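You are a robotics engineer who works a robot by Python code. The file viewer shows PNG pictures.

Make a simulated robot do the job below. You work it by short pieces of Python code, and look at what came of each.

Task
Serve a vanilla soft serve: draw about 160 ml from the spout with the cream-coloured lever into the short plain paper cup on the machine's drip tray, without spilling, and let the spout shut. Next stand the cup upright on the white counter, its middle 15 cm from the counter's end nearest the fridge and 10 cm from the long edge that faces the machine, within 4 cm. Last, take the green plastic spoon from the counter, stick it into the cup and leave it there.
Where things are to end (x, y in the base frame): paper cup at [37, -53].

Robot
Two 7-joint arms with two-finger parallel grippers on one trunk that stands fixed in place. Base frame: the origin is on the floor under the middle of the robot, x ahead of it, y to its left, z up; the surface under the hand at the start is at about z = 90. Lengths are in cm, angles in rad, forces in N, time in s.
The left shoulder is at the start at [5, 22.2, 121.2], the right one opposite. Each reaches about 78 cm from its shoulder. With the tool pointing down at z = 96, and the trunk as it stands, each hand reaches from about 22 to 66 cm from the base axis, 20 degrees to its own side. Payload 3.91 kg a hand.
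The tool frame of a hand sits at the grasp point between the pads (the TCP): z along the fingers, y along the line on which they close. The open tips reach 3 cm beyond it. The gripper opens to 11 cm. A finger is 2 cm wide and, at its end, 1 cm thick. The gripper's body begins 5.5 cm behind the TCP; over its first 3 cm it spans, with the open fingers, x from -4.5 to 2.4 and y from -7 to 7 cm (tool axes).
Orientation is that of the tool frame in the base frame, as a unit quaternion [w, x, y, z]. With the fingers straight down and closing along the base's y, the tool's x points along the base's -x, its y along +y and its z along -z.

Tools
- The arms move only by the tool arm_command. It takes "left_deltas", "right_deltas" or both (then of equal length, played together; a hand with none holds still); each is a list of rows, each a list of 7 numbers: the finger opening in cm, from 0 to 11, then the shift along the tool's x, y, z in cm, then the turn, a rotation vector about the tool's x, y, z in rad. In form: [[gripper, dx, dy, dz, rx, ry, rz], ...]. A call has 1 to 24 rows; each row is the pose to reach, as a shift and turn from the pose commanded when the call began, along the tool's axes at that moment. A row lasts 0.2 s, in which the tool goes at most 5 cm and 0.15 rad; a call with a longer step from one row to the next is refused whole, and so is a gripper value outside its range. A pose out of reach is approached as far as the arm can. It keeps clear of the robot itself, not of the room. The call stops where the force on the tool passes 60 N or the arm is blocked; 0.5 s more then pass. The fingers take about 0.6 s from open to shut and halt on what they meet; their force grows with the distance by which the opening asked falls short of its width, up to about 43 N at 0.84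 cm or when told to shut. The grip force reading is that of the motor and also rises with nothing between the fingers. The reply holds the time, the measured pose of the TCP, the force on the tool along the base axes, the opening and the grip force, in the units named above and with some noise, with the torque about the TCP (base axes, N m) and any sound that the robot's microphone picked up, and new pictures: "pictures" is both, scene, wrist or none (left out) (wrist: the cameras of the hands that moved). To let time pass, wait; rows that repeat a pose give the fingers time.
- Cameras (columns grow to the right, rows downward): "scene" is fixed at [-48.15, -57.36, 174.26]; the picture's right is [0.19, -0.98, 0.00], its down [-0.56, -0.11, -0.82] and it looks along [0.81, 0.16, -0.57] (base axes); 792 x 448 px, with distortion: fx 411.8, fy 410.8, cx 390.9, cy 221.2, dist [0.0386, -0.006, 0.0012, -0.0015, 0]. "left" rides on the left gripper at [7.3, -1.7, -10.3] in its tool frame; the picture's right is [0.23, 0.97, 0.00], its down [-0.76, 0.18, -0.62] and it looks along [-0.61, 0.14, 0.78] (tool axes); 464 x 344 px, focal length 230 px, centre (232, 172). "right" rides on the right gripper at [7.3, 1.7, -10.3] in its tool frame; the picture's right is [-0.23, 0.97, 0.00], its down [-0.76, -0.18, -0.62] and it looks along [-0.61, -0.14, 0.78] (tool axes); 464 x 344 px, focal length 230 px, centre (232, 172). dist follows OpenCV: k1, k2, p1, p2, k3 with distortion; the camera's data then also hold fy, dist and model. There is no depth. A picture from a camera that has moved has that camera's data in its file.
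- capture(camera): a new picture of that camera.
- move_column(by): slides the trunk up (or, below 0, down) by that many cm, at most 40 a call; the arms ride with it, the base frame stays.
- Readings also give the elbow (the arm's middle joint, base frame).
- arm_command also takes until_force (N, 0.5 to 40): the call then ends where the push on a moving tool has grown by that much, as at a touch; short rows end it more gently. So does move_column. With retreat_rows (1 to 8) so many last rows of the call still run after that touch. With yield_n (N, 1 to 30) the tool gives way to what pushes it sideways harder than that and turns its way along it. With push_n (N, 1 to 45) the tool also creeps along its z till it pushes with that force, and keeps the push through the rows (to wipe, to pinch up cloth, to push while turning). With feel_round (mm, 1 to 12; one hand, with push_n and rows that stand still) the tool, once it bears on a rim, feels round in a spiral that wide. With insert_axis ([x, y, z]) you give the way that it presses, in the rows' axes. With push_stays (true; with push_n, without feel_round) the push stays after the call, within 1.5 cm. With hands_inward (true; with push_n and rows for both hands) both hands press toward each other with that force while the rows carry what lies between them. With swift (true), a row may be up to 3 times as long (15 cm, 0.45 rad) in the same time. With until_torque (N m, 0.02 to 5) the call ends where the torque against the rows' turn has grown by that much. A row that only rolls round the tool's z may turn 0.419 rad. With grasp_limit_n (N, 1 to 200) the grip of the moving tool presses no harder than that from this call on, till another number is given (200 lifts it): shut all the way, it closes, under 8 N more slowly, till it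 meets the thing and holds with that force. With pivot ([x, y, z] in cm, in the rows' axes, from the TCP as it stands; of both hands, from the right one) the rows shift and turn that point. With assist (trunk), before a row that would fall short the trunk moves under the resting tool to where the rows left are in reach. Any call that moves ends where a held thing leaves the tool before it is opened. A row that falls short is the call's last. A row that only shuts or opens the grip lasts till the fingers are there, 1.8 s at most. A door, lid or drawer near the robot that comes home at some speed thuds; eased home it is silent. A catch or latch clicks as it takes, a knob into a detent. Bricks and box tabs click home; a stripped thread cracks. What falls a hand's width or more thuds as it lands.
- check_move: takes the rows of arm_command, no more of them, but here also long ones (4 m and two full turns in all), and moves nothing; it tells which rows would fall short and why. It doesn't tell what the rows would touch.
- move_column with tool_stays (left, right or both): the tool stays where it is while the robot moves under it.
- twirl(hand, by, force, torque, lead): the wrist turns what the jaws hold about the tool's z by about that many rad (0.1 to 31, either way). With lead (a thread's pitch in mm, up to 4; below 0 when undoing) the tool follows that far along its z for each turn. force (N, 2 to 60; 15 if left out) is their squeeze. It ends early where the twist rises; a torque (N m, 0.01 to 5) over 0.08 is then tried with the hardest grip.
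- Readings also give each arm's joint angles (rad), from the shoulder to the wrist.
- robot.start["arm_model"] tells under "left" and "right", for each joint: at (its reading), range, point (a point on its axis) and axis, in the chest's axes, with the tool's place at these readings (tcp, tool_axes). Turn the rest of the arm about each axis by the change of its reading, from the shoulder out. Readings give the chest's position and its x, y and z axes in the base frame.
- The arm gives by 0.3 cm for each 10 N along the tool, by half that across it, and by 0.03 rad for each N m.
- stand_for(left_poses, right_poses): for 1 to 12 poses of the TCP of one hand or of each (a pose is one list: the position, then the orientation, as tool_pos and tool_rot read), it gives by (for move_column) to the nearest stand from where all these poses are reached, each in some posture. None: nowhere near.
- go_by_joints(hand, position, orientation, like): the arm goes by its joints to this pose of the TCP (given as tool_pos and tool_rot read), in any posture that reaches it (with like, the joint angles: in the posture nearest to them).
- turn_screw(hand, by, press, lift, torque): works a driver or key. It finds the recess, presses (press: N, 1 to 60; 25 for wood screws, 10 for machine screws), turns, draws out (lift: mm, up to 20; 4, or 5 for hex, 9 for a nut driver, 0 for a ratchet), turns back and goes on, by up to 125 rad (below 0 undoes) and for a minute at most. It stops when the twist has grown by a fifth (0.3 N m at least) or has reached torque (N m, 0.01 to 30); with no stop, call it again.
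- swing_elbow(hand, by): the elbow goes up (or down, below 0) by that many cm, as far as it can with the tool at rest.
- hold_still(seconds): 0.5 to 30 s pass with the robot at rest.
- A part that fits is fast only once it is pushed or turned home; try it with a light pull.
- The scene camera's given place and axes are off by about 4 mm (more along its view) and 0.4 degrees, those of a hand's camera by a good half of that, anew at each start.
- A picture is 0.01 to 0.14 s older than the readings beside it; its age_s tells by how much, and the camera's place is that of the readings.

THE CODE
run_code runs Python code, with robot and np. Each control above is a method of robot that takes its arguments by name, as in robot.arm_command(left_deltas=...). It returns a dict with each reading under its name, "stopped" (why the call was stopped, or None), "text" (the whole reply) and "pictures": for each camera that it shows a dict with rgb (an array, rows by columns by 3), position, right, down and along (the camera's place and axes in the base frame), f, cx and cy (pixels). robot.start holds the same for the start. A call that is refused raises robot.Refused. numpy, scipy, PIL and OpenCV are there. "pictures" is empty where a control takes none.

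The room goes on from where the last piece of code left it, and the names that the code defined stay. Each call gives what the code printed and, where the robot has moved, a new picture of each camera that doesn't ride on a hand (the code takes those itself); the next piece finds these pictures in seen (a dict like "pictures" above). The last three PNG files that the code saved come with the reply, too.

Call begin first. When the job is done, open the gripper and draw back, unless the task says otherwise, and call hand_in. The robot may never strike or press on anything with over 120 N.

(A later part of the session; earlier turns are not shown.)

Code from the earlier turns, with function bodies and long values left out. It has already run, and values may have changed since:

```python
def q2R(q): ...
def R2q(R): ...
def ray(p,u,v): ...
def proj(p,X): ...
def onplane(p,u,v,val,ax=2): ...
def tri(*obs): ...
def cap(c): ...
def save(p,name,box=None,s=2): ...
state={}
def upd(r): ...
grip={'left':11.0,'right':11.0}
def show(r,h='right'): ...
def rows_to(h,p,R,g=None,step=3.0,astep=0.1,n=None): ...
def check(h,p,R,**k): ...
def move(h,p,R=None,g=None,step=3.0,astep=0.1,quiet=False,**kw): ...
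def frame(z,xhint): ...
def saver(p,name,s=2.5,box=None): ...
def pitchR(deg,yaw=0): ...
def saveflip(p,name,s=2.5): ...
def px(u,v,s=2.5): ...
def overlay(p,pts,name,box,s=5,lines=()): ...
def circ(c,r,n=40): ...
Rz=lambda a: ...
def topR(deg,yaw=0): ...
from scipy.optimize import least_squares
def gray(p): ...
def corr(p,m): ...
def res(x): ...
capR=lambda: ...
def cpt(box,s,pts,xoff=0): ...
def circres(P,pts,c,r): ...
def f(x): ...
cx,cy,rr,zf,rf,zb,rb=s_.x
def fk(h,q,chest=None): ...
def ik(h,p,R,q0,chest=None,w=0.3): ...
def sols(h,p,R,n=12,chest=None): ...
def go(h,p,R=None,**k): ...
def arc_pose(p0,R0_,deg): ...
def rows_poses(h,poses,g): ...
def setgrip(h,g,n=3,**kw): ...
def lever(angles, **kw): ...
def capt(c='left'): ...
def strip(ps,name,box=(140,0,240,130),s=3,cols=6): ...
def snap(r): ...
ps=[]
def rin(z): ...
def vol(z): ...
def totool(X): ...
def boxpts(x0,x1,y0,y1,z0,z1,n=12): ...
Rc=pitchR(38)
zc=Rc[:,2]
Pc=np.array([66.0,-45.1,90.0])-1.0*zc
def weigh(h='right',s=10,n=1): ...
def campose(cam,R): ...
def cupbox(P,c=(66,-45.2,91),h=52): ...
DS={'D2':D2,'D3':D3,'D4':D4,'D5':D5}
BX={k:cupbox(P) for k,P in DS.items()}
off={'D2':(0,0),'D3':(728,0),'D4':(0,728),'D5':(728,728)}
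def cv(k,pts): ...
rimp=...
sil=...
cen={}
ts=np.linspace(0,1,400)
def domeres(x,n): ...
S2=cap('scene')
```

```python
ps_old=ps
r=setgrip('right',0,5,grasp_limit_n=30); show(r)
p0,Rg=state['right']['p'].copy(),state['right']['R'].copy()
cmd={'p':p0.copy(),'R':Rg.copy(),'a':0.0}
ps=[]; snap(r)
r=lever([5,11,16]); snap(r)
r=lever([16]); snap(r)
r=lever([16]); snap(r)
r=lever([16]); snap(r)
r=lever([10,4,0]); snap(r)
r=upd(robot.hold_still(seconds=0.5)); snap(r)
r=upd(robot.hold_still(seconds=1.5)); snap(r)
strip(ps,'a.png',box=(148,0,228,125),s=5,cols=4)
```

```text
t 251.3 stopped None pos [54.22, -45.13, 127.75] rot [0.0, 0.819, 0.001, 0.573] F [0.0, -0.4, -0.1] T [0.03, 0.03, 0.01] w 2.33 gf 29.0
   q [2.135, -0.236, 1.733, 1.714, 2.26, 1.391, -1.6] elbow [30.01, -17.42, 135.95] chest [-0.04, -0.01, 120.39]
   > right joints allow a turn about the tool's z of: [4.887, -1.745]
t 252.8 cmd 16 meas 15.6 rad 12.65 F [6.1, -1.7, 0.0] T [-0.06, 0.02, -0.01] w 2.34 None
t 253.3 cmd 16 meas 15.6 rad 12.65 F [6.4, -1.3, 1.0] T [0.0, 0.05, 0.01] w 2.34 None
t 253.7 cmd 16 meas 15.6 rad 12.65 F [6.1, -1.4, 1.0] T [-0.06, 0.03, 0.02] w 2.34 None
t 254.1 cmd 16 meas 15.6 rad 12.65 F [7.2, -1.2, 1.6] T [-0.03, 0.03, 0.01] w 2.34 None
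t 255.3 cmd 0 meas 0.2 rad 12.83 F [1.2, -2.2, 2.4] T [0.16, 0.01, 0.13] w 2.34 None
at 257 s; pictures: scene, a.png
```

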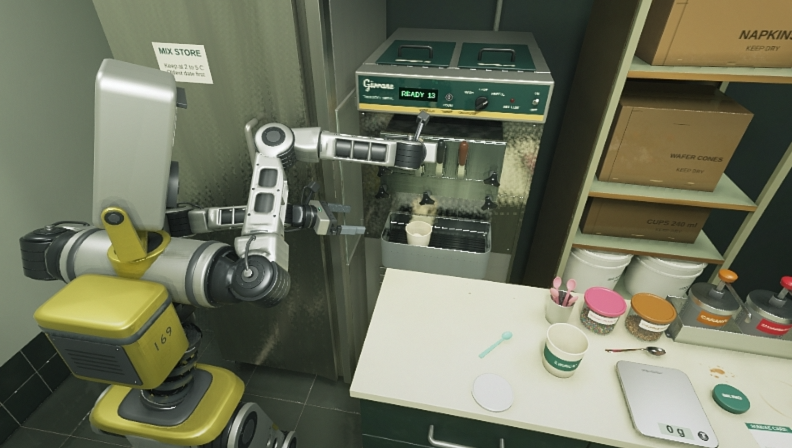

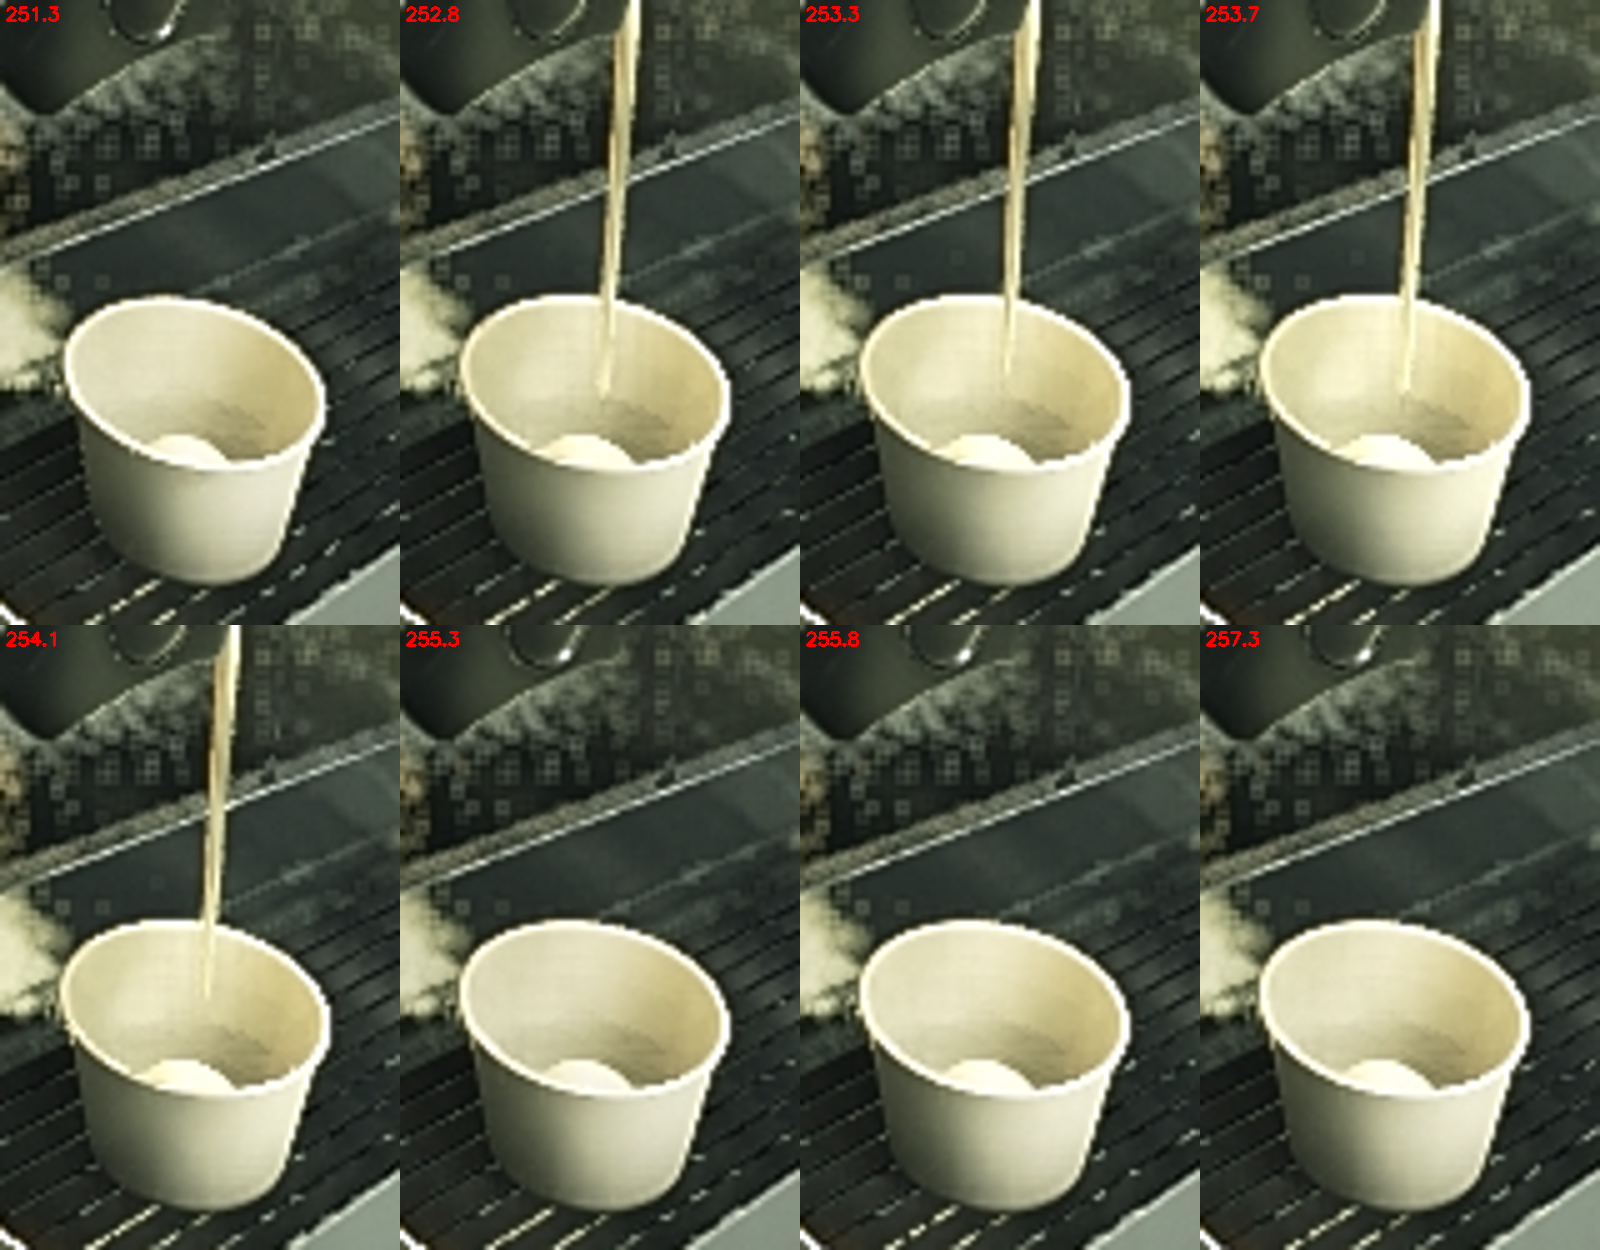

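```python
ps3=ps
def leave_lever():
    setgrip('right',4.0,4)
    move('right',[47,-45.4,129.5],topR(20),step=2,quiet=True)
def roll(sign):
    rows=[[grip['right'],0,0,0,0,0,sign*np.pi*(i+1)/10] for i in range(10)]
    t=robot.check_move(right_deltas=rows)['text']; assert 'every row' in t,t
    return upd(robot.arm_command(right_deltas=rows))
leave_lever()
r=go('left',[42,-15,107],topR(23,-62),step=3,quiet=True)
r=go('right',[44,-50,112],topR(30),g=11,quiet=True)
r=go('right',campose([51,-45,113.5],topR(38)),topR(38),step=2,quiet=True); D6=capR()
r=go('right',[44,-51,112],topR(30),quiet=True)
roll(+1)
r=go('right',Pc-12*zc,Rc)
Rc2=capR()
overlay(Rc2,[circ([66.3,-45.45,92.73],rr,40)],'a.png',(150,50,330,170),5)
overlay(D6,[circ([66.3,-45.45,92.73],rr,40)],'b.png',cupbox(D6,h=60),7)
```

```text
t 271.2 stopped None pos [55.69, -45.05, 98.09] rot [0.437, -0.002, 0.899, 0.0] F [0.5, -1.3, 0.3] T [0.02, 0.02, 0.01] w 11.01 gf 0.1
   q [1.857, -0.016, 2.283, 1.593, 2.342, 1.021, 1.091] elbow [33.94, -23.41, 127.49] chest [-0.04, 0.1, 120.21]
   > right joints allow a turn about the tool's z of: [2.094, -1.92]
at 271 s; pictures: scene, a.png, b.png
```

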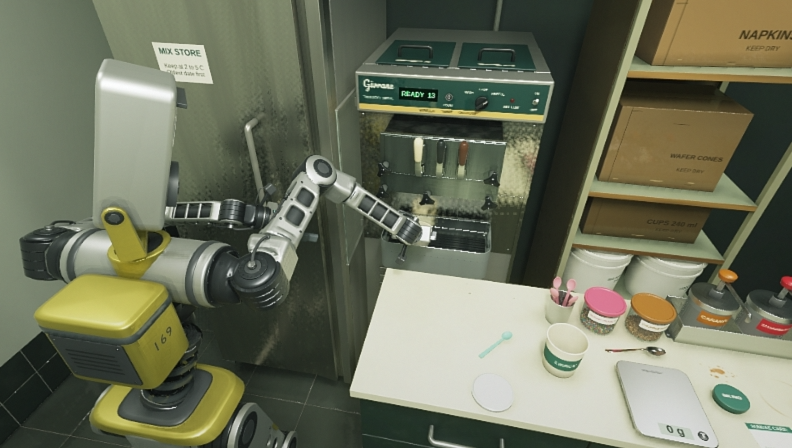

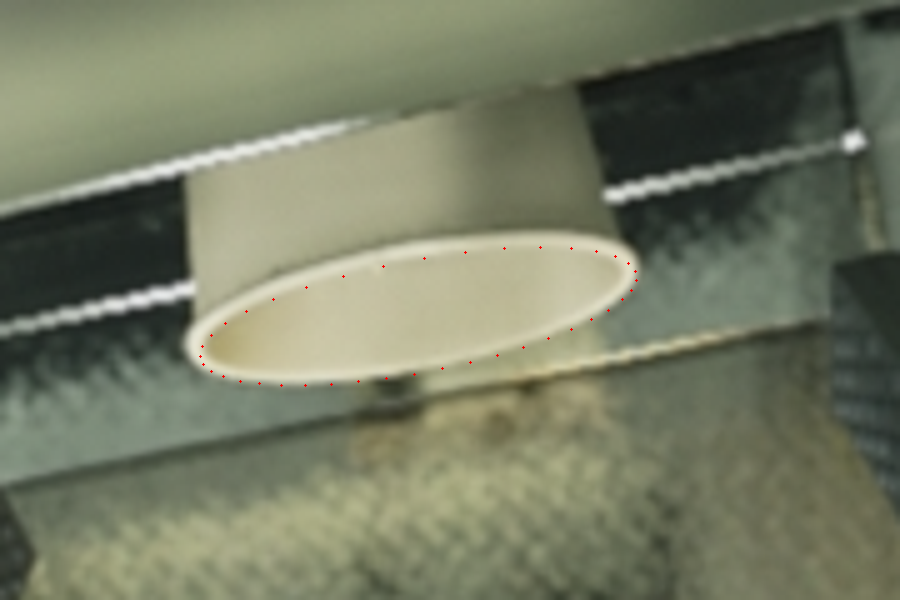

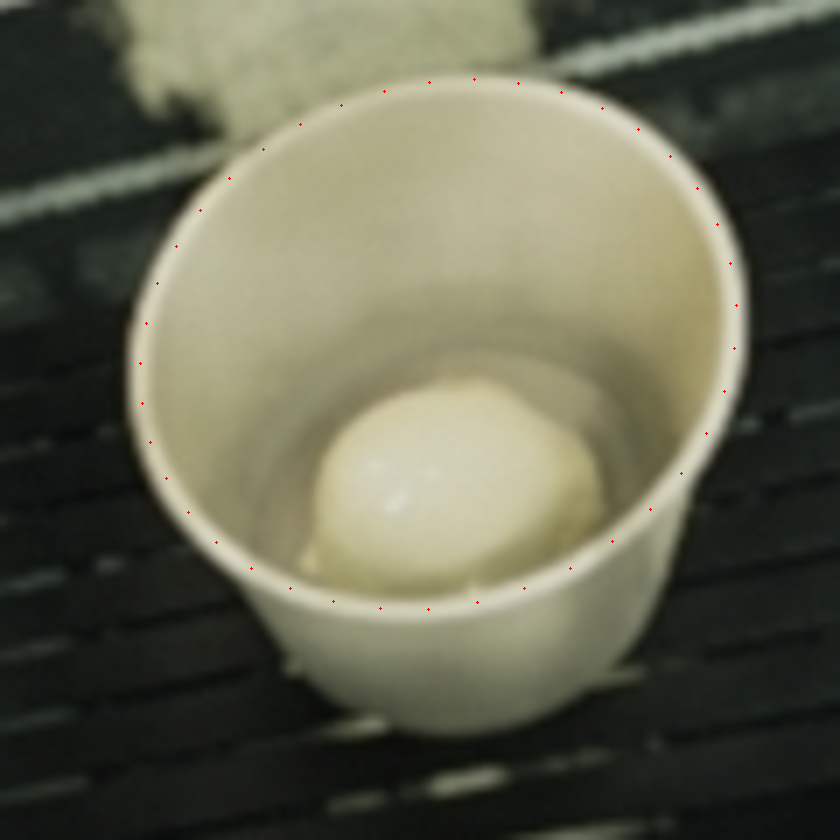

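```python
Pc=np.array([66.25,-45.45,90.0])-1.0*zc
r=go('right',Pc-5*zc,Rc,step=1.5,quiet=True)
r=move('right',Pc,Rc,step=0.6,until_force=4); assert not r['stopped']
z1=weigh(s=15,n=2)
r=setgrip('right',0,8,grasp_limit_n=4.5); show(r)
Pg=state['right']['p'].copy()
r=move('right',Pg+[0,0,1.8],Rc,step=0.45)
Ln=cap('left')
if not r['stopped']:
    w2=weigh(s=15,n=2); print('weight N',z1-w2)
saver(Ln,'a.png',5,(120,0,330,150))
```

```text
t 274.9 stopped None pos [65.32, -45.56, 90.59] rot [0.442, -0.003, 0.897, 0.001] F [-1.1, -0.3, 0.1] T [0.01, 0.01, 0.03] w 11.01 gf 0.1
   q [1.489, 0.103, 2.244, 0.918, 2.377, 0.764, 1.389] elbow [34.21, -26.55, 116.96] chest [0.04, -0.02, 120.82]
   > right joints allow a turn about the tool's z of: [1.745, -4.712]
mean force [[-0.04, 0.02, -0.01], [0.03, 0.0, 0.03]]
t 308.6 stopped None pos [65.29, -45.53, 90.64] rot [0.441, 0.001, 0.897, 0.003] F [0.0, 0.0, 2.4] T [-0.01, -0.03, 0.01] w 7.34 gf 2.6
   q [1.489, 0.105, 2.248, 0.916, 2.374, 0.768, 1.396] elbow [33.95, -26.9, 117.19] chest [0.02, -0.0, 120.82]
   > right joints allow a turn about the tool's z of: [1.745, -4.712]
t 309.8 stopped None pos [65.35, -45.56, 92.29] rot [0.437, -0.001, 0.899, -0.002] F [-1.0, 1.1, -2.0] T [-0.03, 0.01, 0.03] w 6.94 gf 5.0
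   q [1.527, 0.07, 2.197, 0.974, 2.353, 0.791, 1.435] elbow [34.6, -25.82, 117.76] chest [-0.03, -0.0, 120.55]
   > right joints allow a turn about the tool's z of: [1.745, -4.887]
mean force [[0.02, -0.06, -1.18], [-0.04, 0.05, -1.12]]
weight N [0.   0.01 1.16]
at 340 s; pictures: scene, a.png
```

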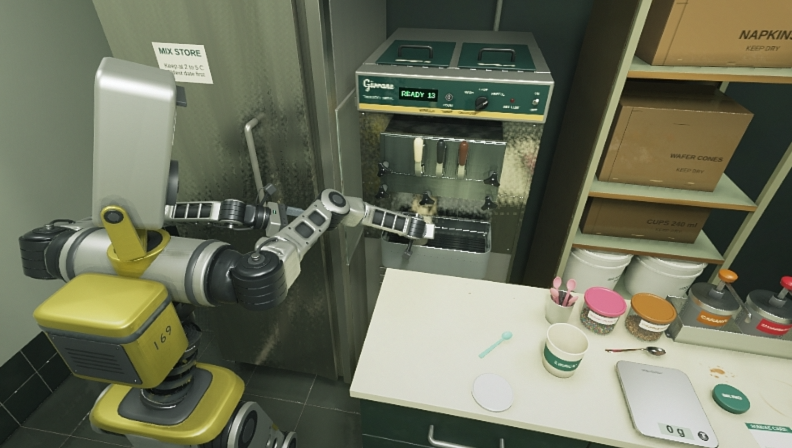

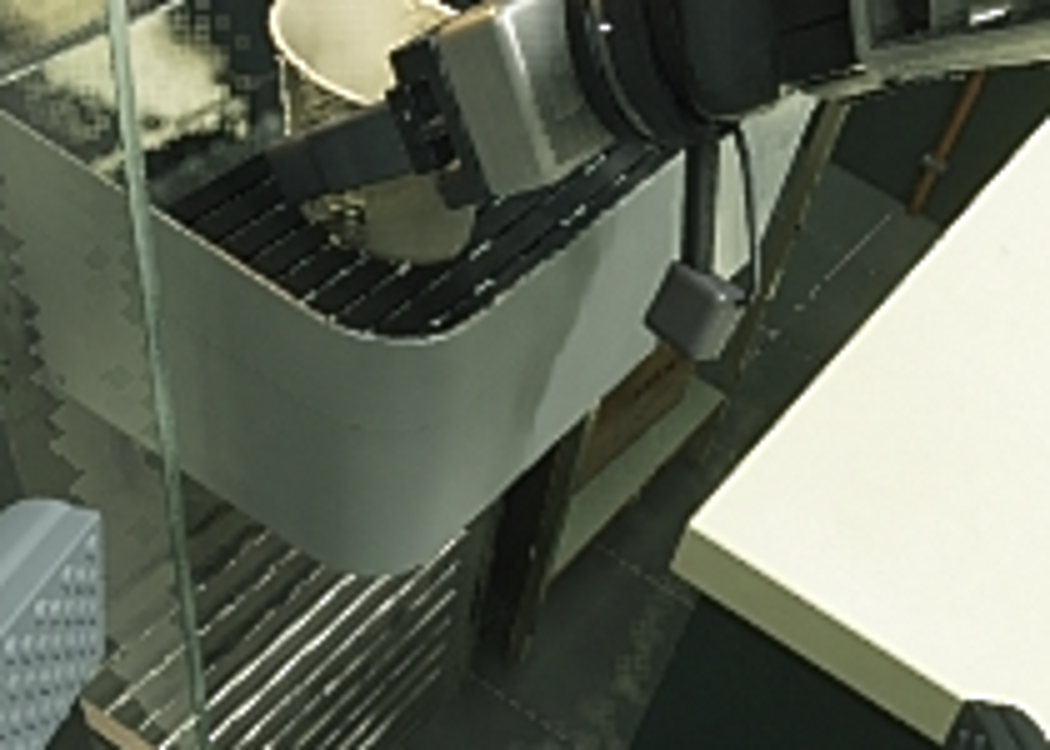

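```python
for tgt in ([62.6,-50,93.2],[62.2,-54.5,94.5],[62.0,-54.5,98.2]):
    r=go('right',tgt,Rc,step=1.0,until_force=4)
    assert not r['stopped']
saver(capR(),'a.png',2.5); saver(cap('left'),'b.png',2.5)
```

```text
t 342.3 stopped None pos [62.63, -49.92, 93.01] rot [0.437, -0.001, 0.899, -0.002] F [0.0, -0.8, -1.2] T [-0.01, 0.01, 0.02] w 6.94 gf 5.2
   q [1.541, 0.154, 2.176, 1.007, 2.344, 0.892, 1.393] elbow [34.03, -28.46, 118.5] chest [-0.03, -0.01, 120.55]
   > right joints allow a turn about the tool's z of: [1.745, -4.712]
t 344.7 stopped None pos [62.22, -54.55, 94.61] rot [0.437, -0.001, 0.899, 0.002] F [0.2, -0.8, -1.6] T [0.01, -0.02, 0.0] w 6.94 gf 5.4
   q [1.518, 0.293, 2.142, 0.84, 2.265, 0.922, 1.489] elbow [32.78, -32.34, 117.79] chest [-0.02, -0.0, 120.55]
   > right joints allow a turn about the tool's z of: [1.571, -4.712]
t 346.7 stopped None pos [62.02, -54.52, 98.2] rot [0.442, 0.004, 0.897, 0.0] F [0.8, -0.1, -1.2] T [0.01, 0.01, 0.01] w 6.94 gf 5.7
   q [1.613, 0.251, 2.107, 0.948, 2.236, 0.965, 1.496] elbow [33.51, -31.25, 120.93] chest [-0.03, -0.0, 120.55]
   > right joints allow a turn about the tool's z of: [1.571, -4.887]
at 347 s; pictures: scene, a.png, b.png
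```

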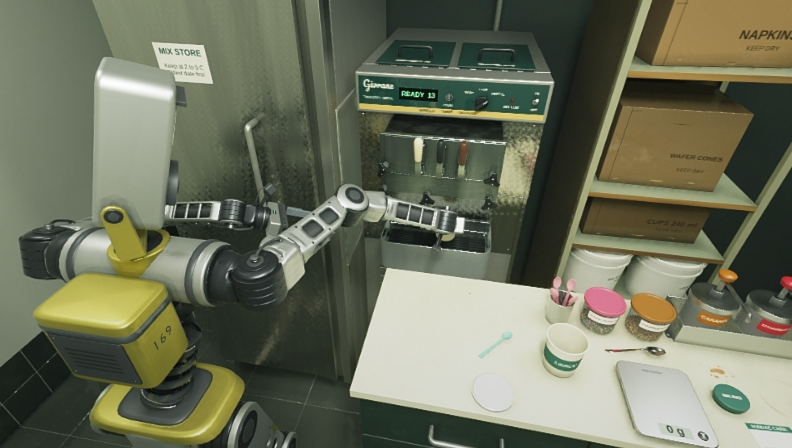

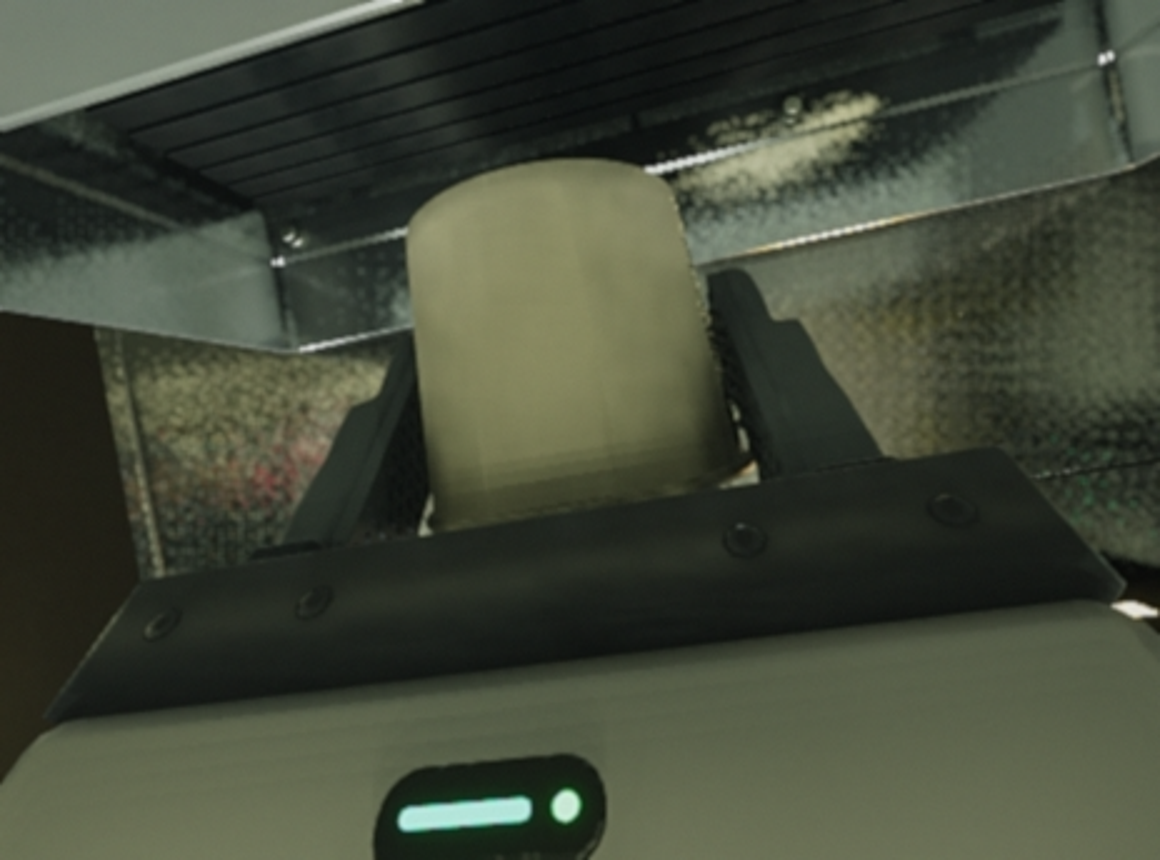

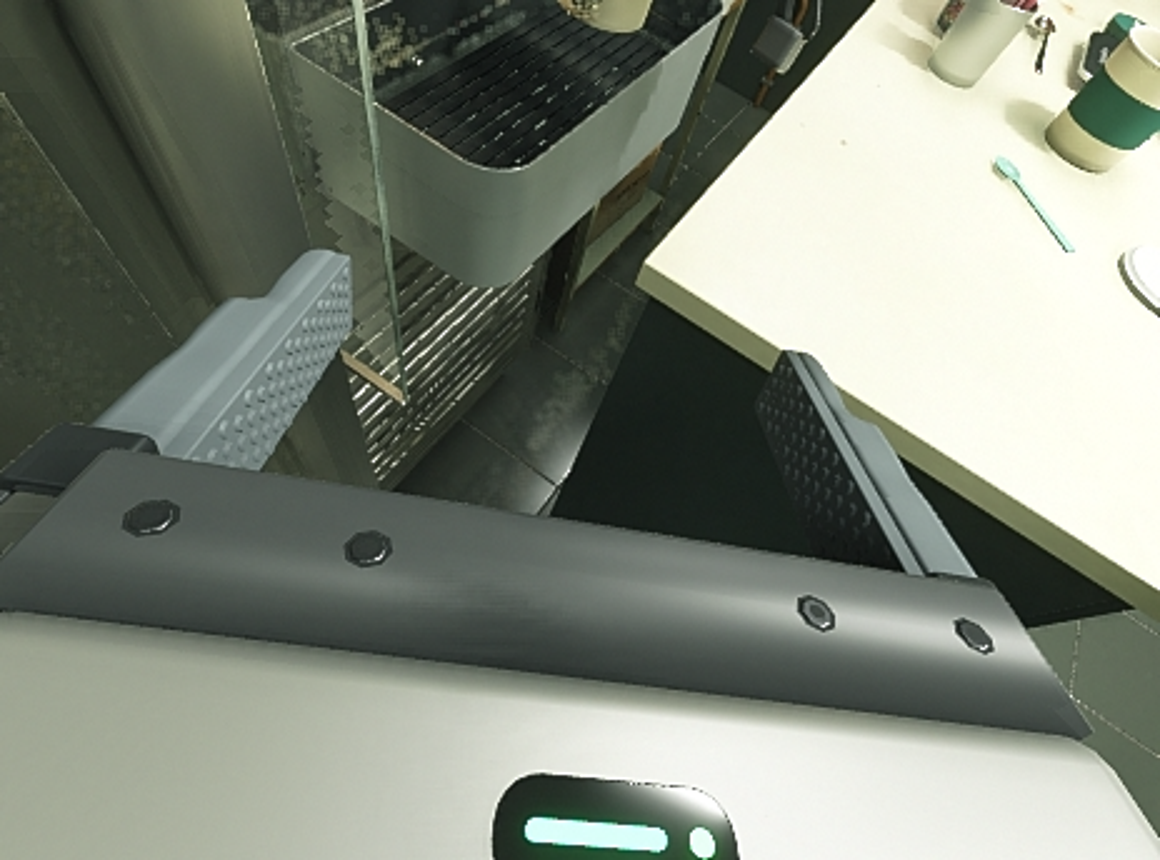

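```python
P=capR(); print('foot near edge',onplane(P,*px(570,158),59.2,0))
r=go('right',[56,-54.5,98.8],Rc,step=1.0,until_force=4); assert not r['stopped']
r=go('right',[46,-50,100],Rc,step=2.0)
for tgt,R_ in [([45,-33,108],topR(35,-75)),([46,-35,108],topR(42,-78)),([46,-34,105],topR(35,-78))]:
    check('left',tgt,R_)
saver(cap('left'),'b.png',2.5)
```

```text
foot near edge [ 59.2  -53.49  94.03]
t 349.7 stopped None pos [55.96, -54.53, 98.97] rot [0.436, -0.001, 0.9, 0.0] F [-0.7, -0.3, 0.0] T [0.03, 0.02, 0.01] w 6.93 gf 5.3
   q [1.703, 0.194, 2.094, 1.276, 2.274, 1.127, 1.295] elbow [33.92, -29.64, 123.07] chest [-0.03, -0.0, 120.55]
   > right joints allow a turn about the tool's z of: [1.92, -4.712]
t 351.4 stopped None pos [46.05, -49.86, 99.68] rot [0.441, 0.0, 0.897, -0.001] F [0.7, -0.7, -0.7] T [0.03, -0.03, 0.01] w 6.94 gf 4.6
   q [1.819, 0.056, 2.098, 1.824, 2.351, 1.37, 0.991] elbow [33.93, -25.21, 126.69] chest [-0.03, -0.0, 120.55]
   > right joints allow a turn about the tool's z of: [2.443, -1.92]
every row is in reach
left hand would fall short: row 7 (row 7: joint 2 at its end (1 is at the shoulder); short by 2.4 cm and 0.052 rad; no clear posture reaches the last pose from here; it does with the tool turned by [-0.506, -0.105, 0.0] rad about the base axes; with assist the robot looks for a place from which the rows are in reach)
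left hand would fall short: row 7 (row 7: joint 2 at its end (1 is at the shoulder); short by 0.6 cm and 0.017 rad; no clear posture reaches the last pose from here; it does with the tool turned by [-0.157, -0.14, 0.157] rad about the base axes; with assist the robot looks for a place from which the rows are in reach)
at 351 s; pictures: scene, b.png
```

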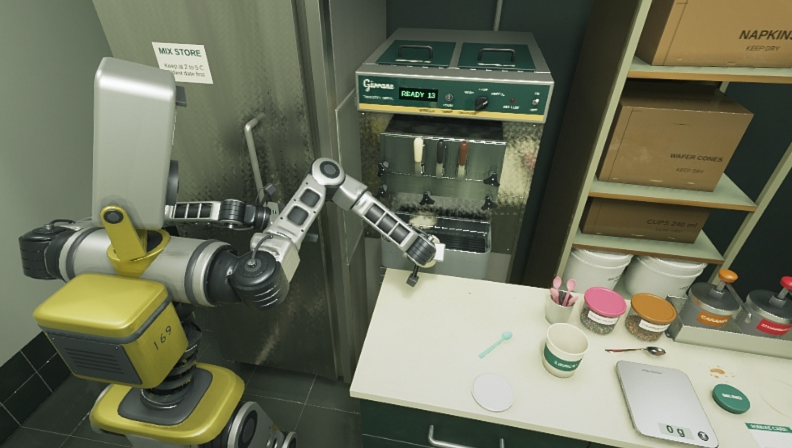

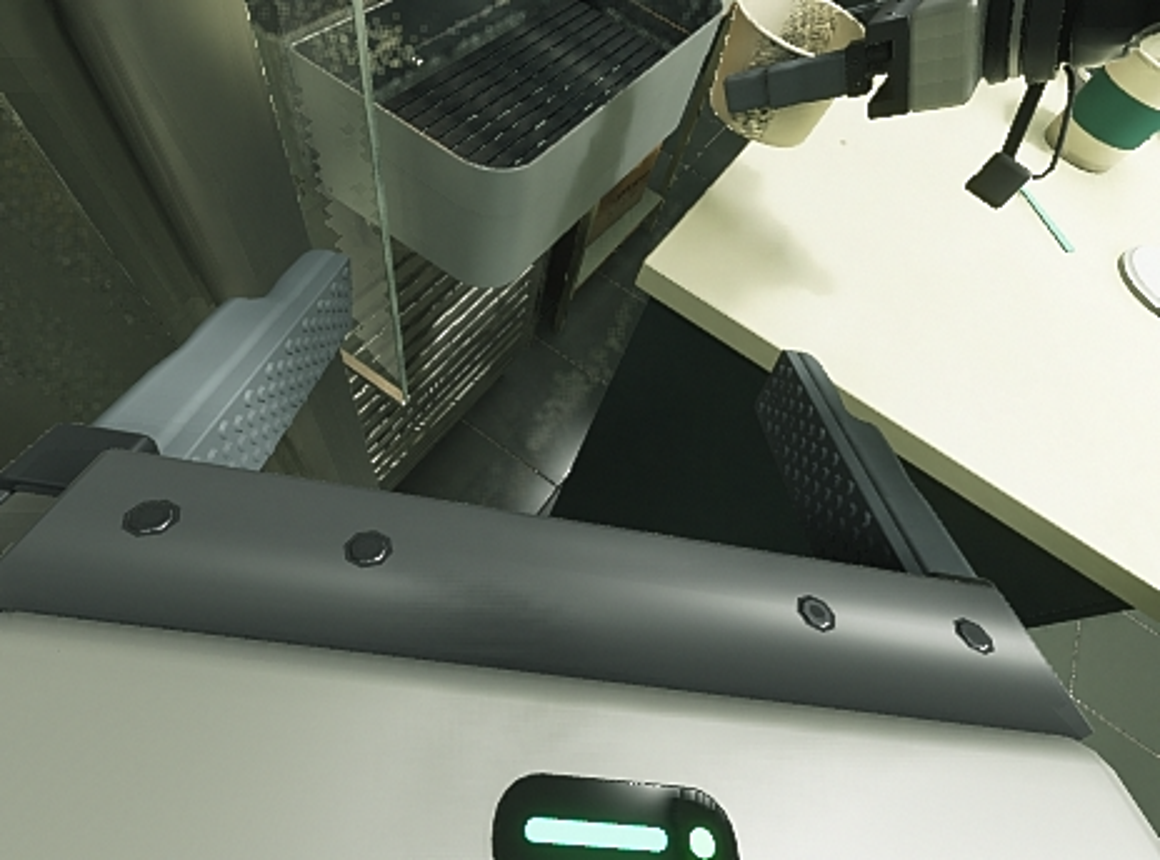

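```python
r=go('left',[46,-32,107],topR(28,-76),step=2)
Lq=cap('left'); saver(Lq,'a.png',2)
u,v=proj(Lq,state['right']['p'])[0]
saver(Lq,'b.png',8,(int(u-65),int(v-60),int(u+55),int(v+55)))
```

```text
t 353.7 stopped None pos [45.79, -31.99, 106.92] rot [0.318, 0.676, -0.528, 0.405] F [-0.6, -0.2, -0.5] T [-0.02, -0.02, -0.03] w 11.01 gf 0.1
   q [1.424, -0.3, -1.555, 1.009, -1.684, 0.464, -0.038] elbow [32.22, 11.6, 116.73] chest [-0.04, -0.04, 120.94]
   > left joints allow a turn about the tool's z of: [2.967, -3.142]
at 354 s; pictures: scene, a.png, b.png
```

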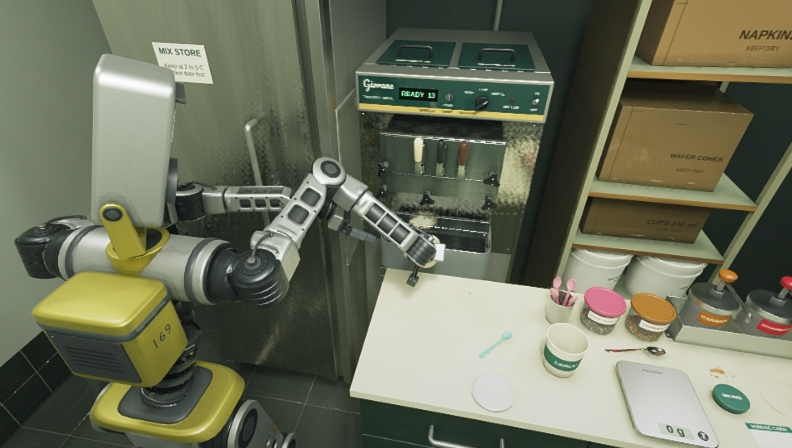

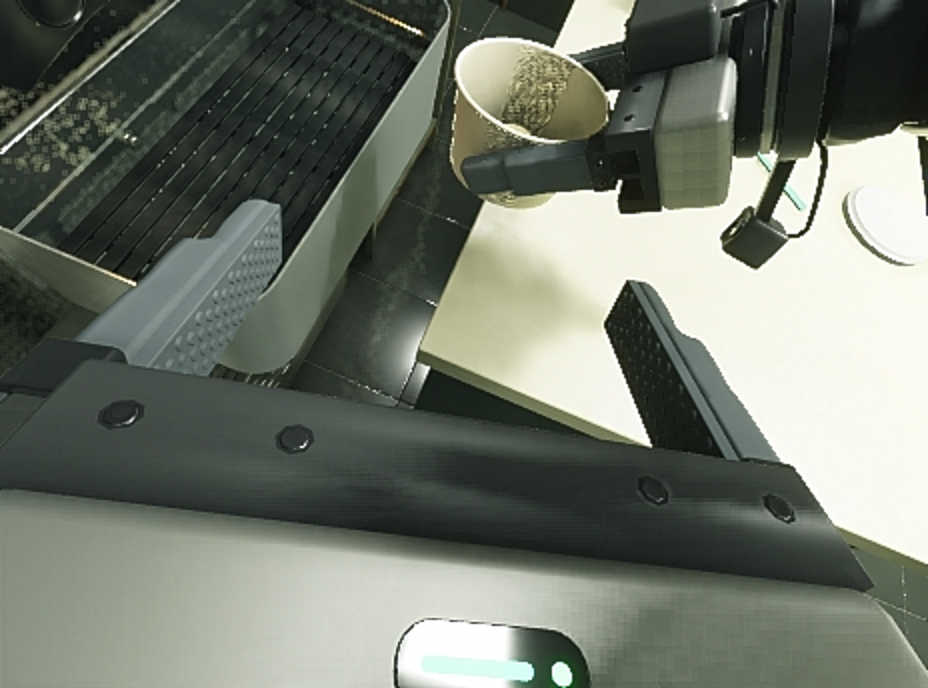

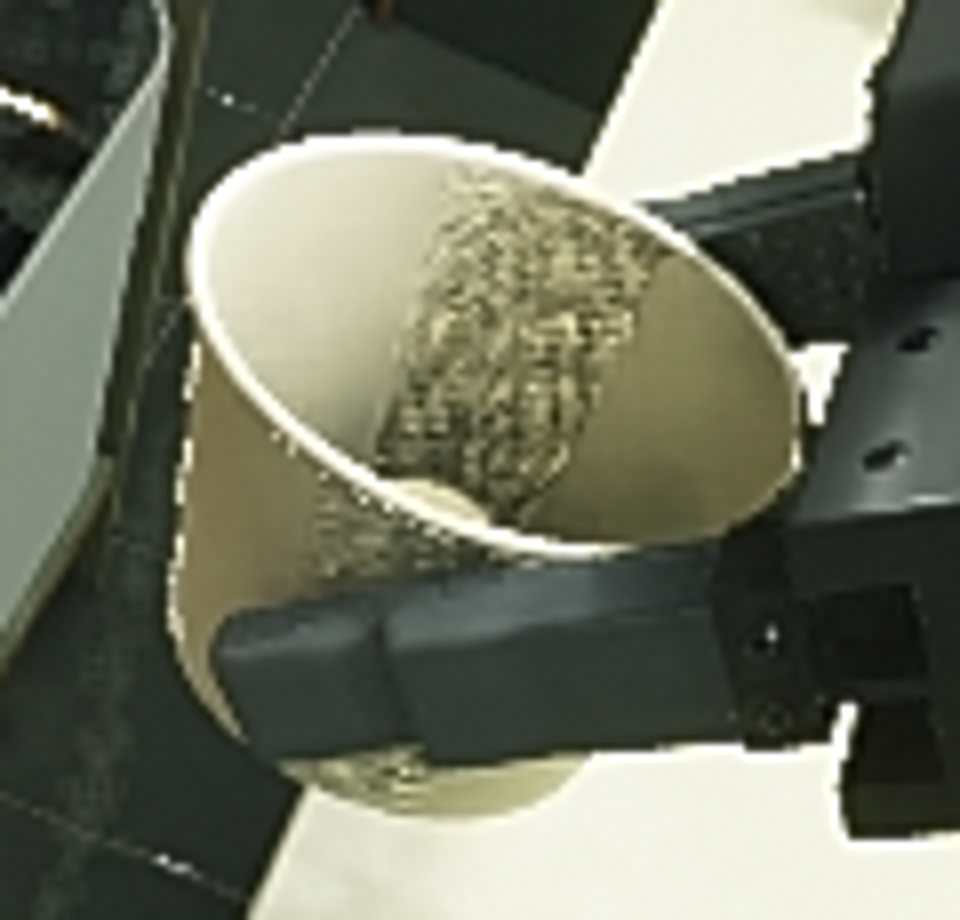

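```python
w3=weigh(s=20,n=2)
r=go('left',[42,-16,107],topR(24,-66),step=3,quiet=True)
r=go('right',[54,-54.5,99.0],Rc,step=2.0,quiet=True)
for tgt in ([62.0,-54.5,98.6],[62.2,-54.5,94.5],[62.8,-50,93.0],[65.05,-45.45,92.0]):
    r=go('right',tgt,Rc,step=1.0,until_force=4,quiet=True)
    assert not r['stopped'],r['stopped']
r=move('right',[65.05,-45.45,Pg[2]-0.05],Rc,step=0.35)
weigh(s=2)
```

```text
mean force [[-0.04, 0.02, -1.18], [0.01, 0.01, -1.15]]
t 408.2 stopped None pos [65.07, -45.41, 90.78] rot [0.441, 0.003, 0.897, 0.002] F [0.3, 0.2, 2.8] T [-0.03, -0.01, -0.05] w 7.0 gf 6.5
   q [1.503, 0.086, 2.232, 0.96, 2.391, 0.787, 1.388] elbow [34.37, -26.15, 117.39] chest [-0.05, 0.0, 120.6]
   > right joints allow a turn about the tool's z of: [1.745, -4.712]
mean force [[-0.43, -0.07, 3.55]]
at 410 s; pictures: scene
```

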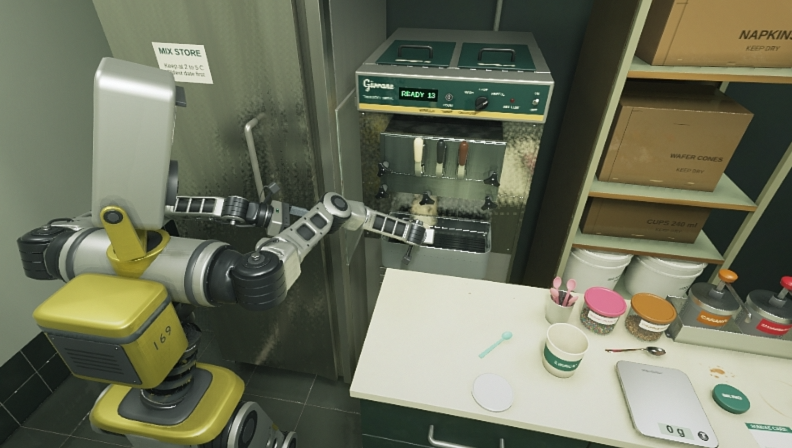

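```python
r=setgrip('right',7.9,3); r=setgrip('right',11,3)
r=go('right',Pc-5*zc,Rc,step=1.0,quiet=True)
r=go('right',Pc-13*zc,Rc,step=2.0,quiet=True)
Rc3=capR()
r=go('right',[44,-51,112],pitchR(30),quiet=True)
roll(-1)
r=go('right',campose([51,-45,113.5],topR(38)),topR(38),step=2,quiet=True); D7=capR()
overlay(D7,[circ([66.0,-45.4,92.73],rr,40)],'b.png',cupbox(D7,h=60),7)
r=go('right',[42,-52,116],topR(25))
check('right',[25,-80,118],topR(25,-60))
```

```text
t 423.7 stopped None pos [41.97, -52.07, 116.27] rot [-0.001, 0.844, -0.001, 0.536] F [-0.6, -0.6, 0.0] T [-0.02, 0.01, 0.03] w 11.03 gf 0.0
   q [1.988, 0.04, 1.726, 1.953, 2.276, 1.733, -1.99] elbow [31.98, -25.32, 132.07] chest [0.11, 0.11, 120.48]
   > right joints allow a turn about the tool's z of: [5.411, -1.396]
every row is in reach
at 424 s; pictures: scene, b.png
```

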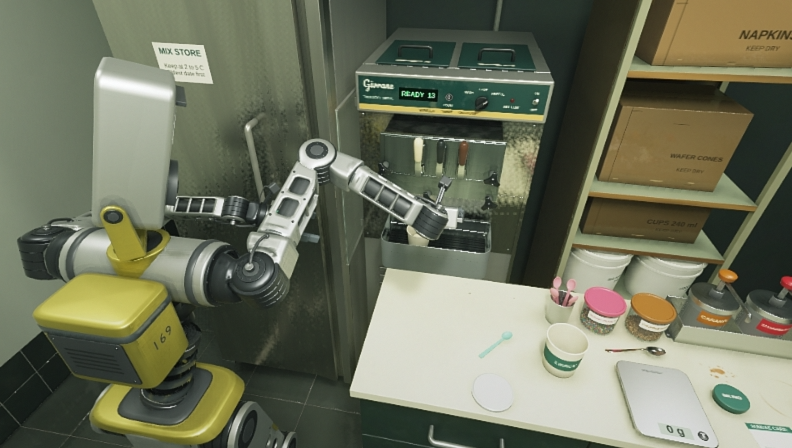

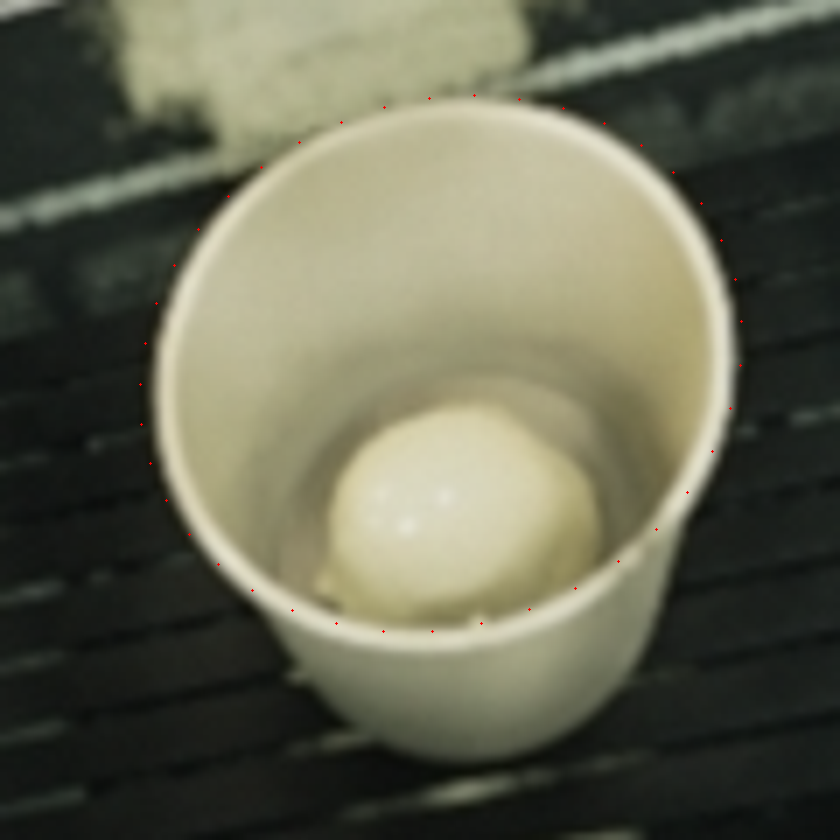

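```python
r=go('right',[25,-72,116],topR(35,-60),quiet=True); K0=capR()
for tgt,R_ in [([8,-96,110],topR(20,-88)),([8,-94,110],topR(20,-88)),([8,-92,112],topR(20,-88))]:
    rows=rows_to('right',tgt,R_); t=robot.check_move(right_deltas=rows)['text']; print(tgt,t)
    if 'every row' in t: break
r=go('right',tgt,R_); K1=capR()
saver(K0,'a.png',2); saver(K1,'b.png',2.5)
```

```text
[8, -96, 110] every row is in reach
t 428.9 stopped None pos [8.11, -96.12, 110.02] rot [0.4, 0.589, -0.568, 0.413] F [-0.4, -0.2, 1.0] T [-0.02, -0.01, 0.04] w 11.03 gf 0.0
   q [1.73, 1.196, 1.796, 0.716, 2.334, 0.354, -1.182] elbow [14.34, -50.58, 121.31] chest [0.1, 0.12, 120.43]
   > right joints allow a turn about the tool's z of: [5.76, -2.618]
at 429 s; pictures: scene, a.png, b.png
```

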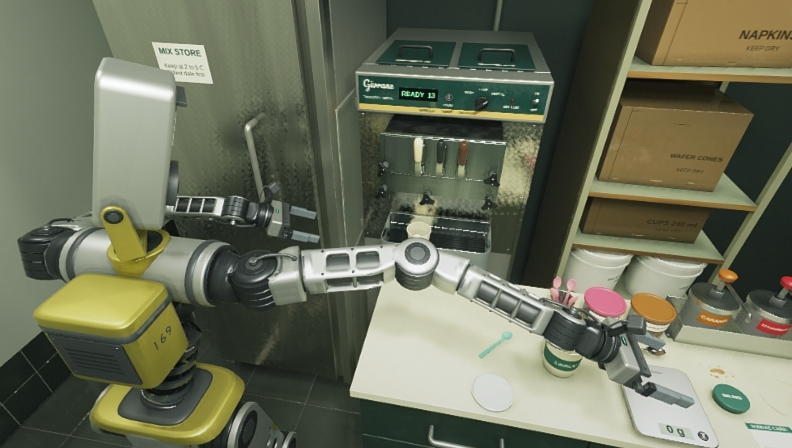

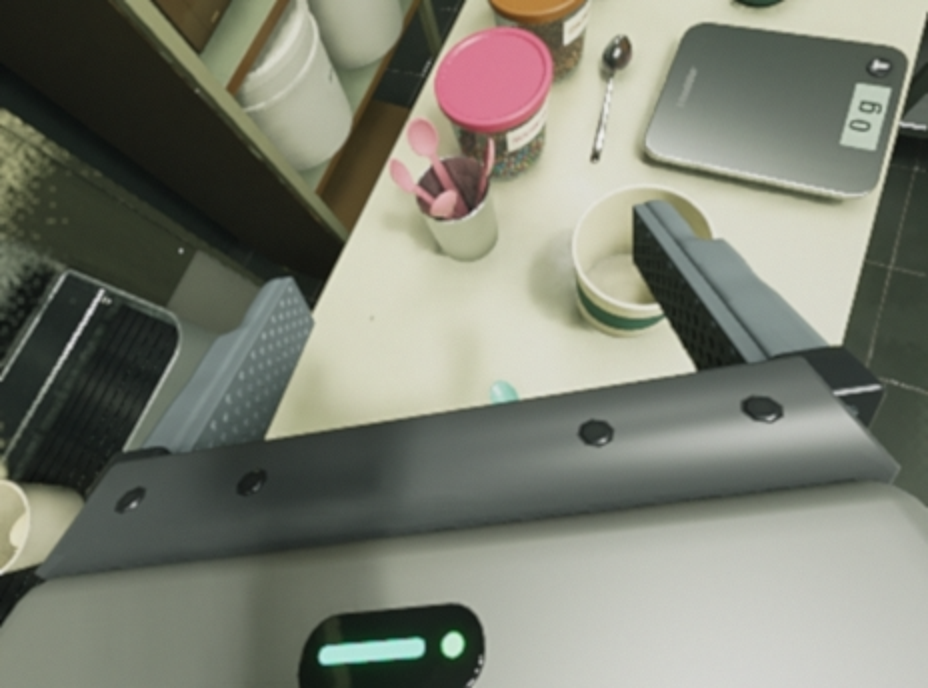

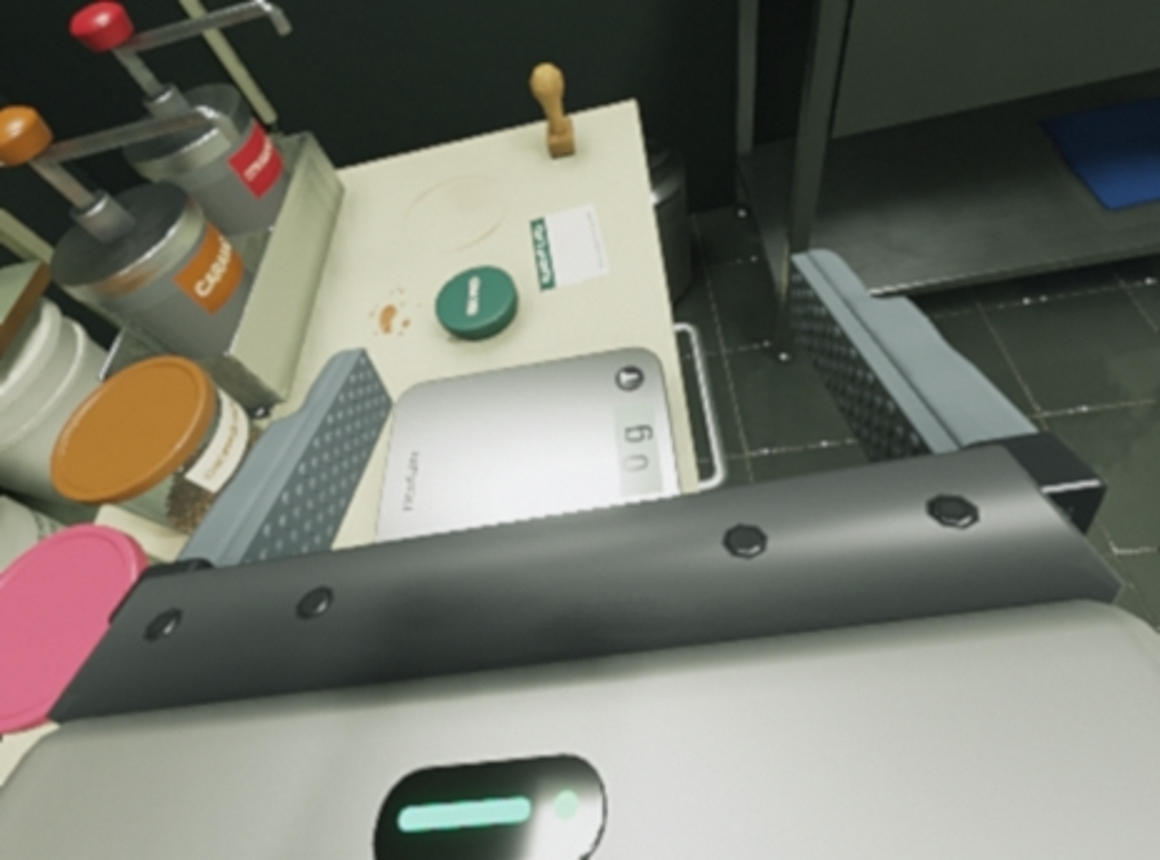

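```python
r=go('right',[25,-66,118],topR(35,-45),quiet=True)
r=go('right',[42,-50,122],topR(22))
import matplotlib; matplotlib.use('Agg'); import matplotlib.pyplot as plt
st=np.mean([p['rgb'].astype(float) for p in ps3[1:5]],0); bg=np.mean([p['rgb'].astype(float) for p in (ps3[0],ps3[5],ps3[6],ps3[7])],0)
fig,ax=plt.subplots(2,4,figsize=(16,8))
for a,row in zip(ax.ravel(),(8,14,20,28,40,46,51,56)):
    X=onplane(ps3[1],191,row,65.9,0)
    zs=np.linspace(90,108,181); uv=proj(ps3[1],np.stack([65.9+0*zs,-45.4+0*zs,zs],1)); i=np.argmin(abs(uv[:,1]-row)); z=zs[i]
    depth=(np.array([65.9,-45.4,z])-ps3[1]['position'])@ps3[1]['along']
    for p in ps3[1:5]: a.plot(range(182,202),p['rgb'][row,182:202,0],'.-')
    a.plot(range(182,202),bg[row,182:202,0],'k'); a.set_title(f'row {row} z {z:.1f} cm/px {depth/229.7:.3f}'); a.grid()
plt.tight_layout(); plt.savefig('a.png',dpi=90)
```

```text
t 433.9 stopped None pos [42.43, -49.86, 121.86] rot [0.001, 0.831, 0.0, 0.556] F [-0.9, 0.1, 0.8] T [-0.01, 0.01, -0.03] w 11.03 gf 0.1
   q [2.058, -0.063, 1.625, 1.991, 2.246, 1.758, -1.883] elbow [31.53, -22.33, 134.33] chest [-0.0, -0.01, 120.49]
   > right joints allow a turn about the tool's z of: [5.236, -1.396]
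Traceback (most recent call last):
  File "code56", line 4, in <module>
    import matplotlib; matplotlib.use('Agg'); import matplotlib.pyplot as plt
    ^^^^^^^^^^^^^^^^^
ModuleNotFoundError: No module named 'matplotlib'
at 434 s; pictures: scene
```

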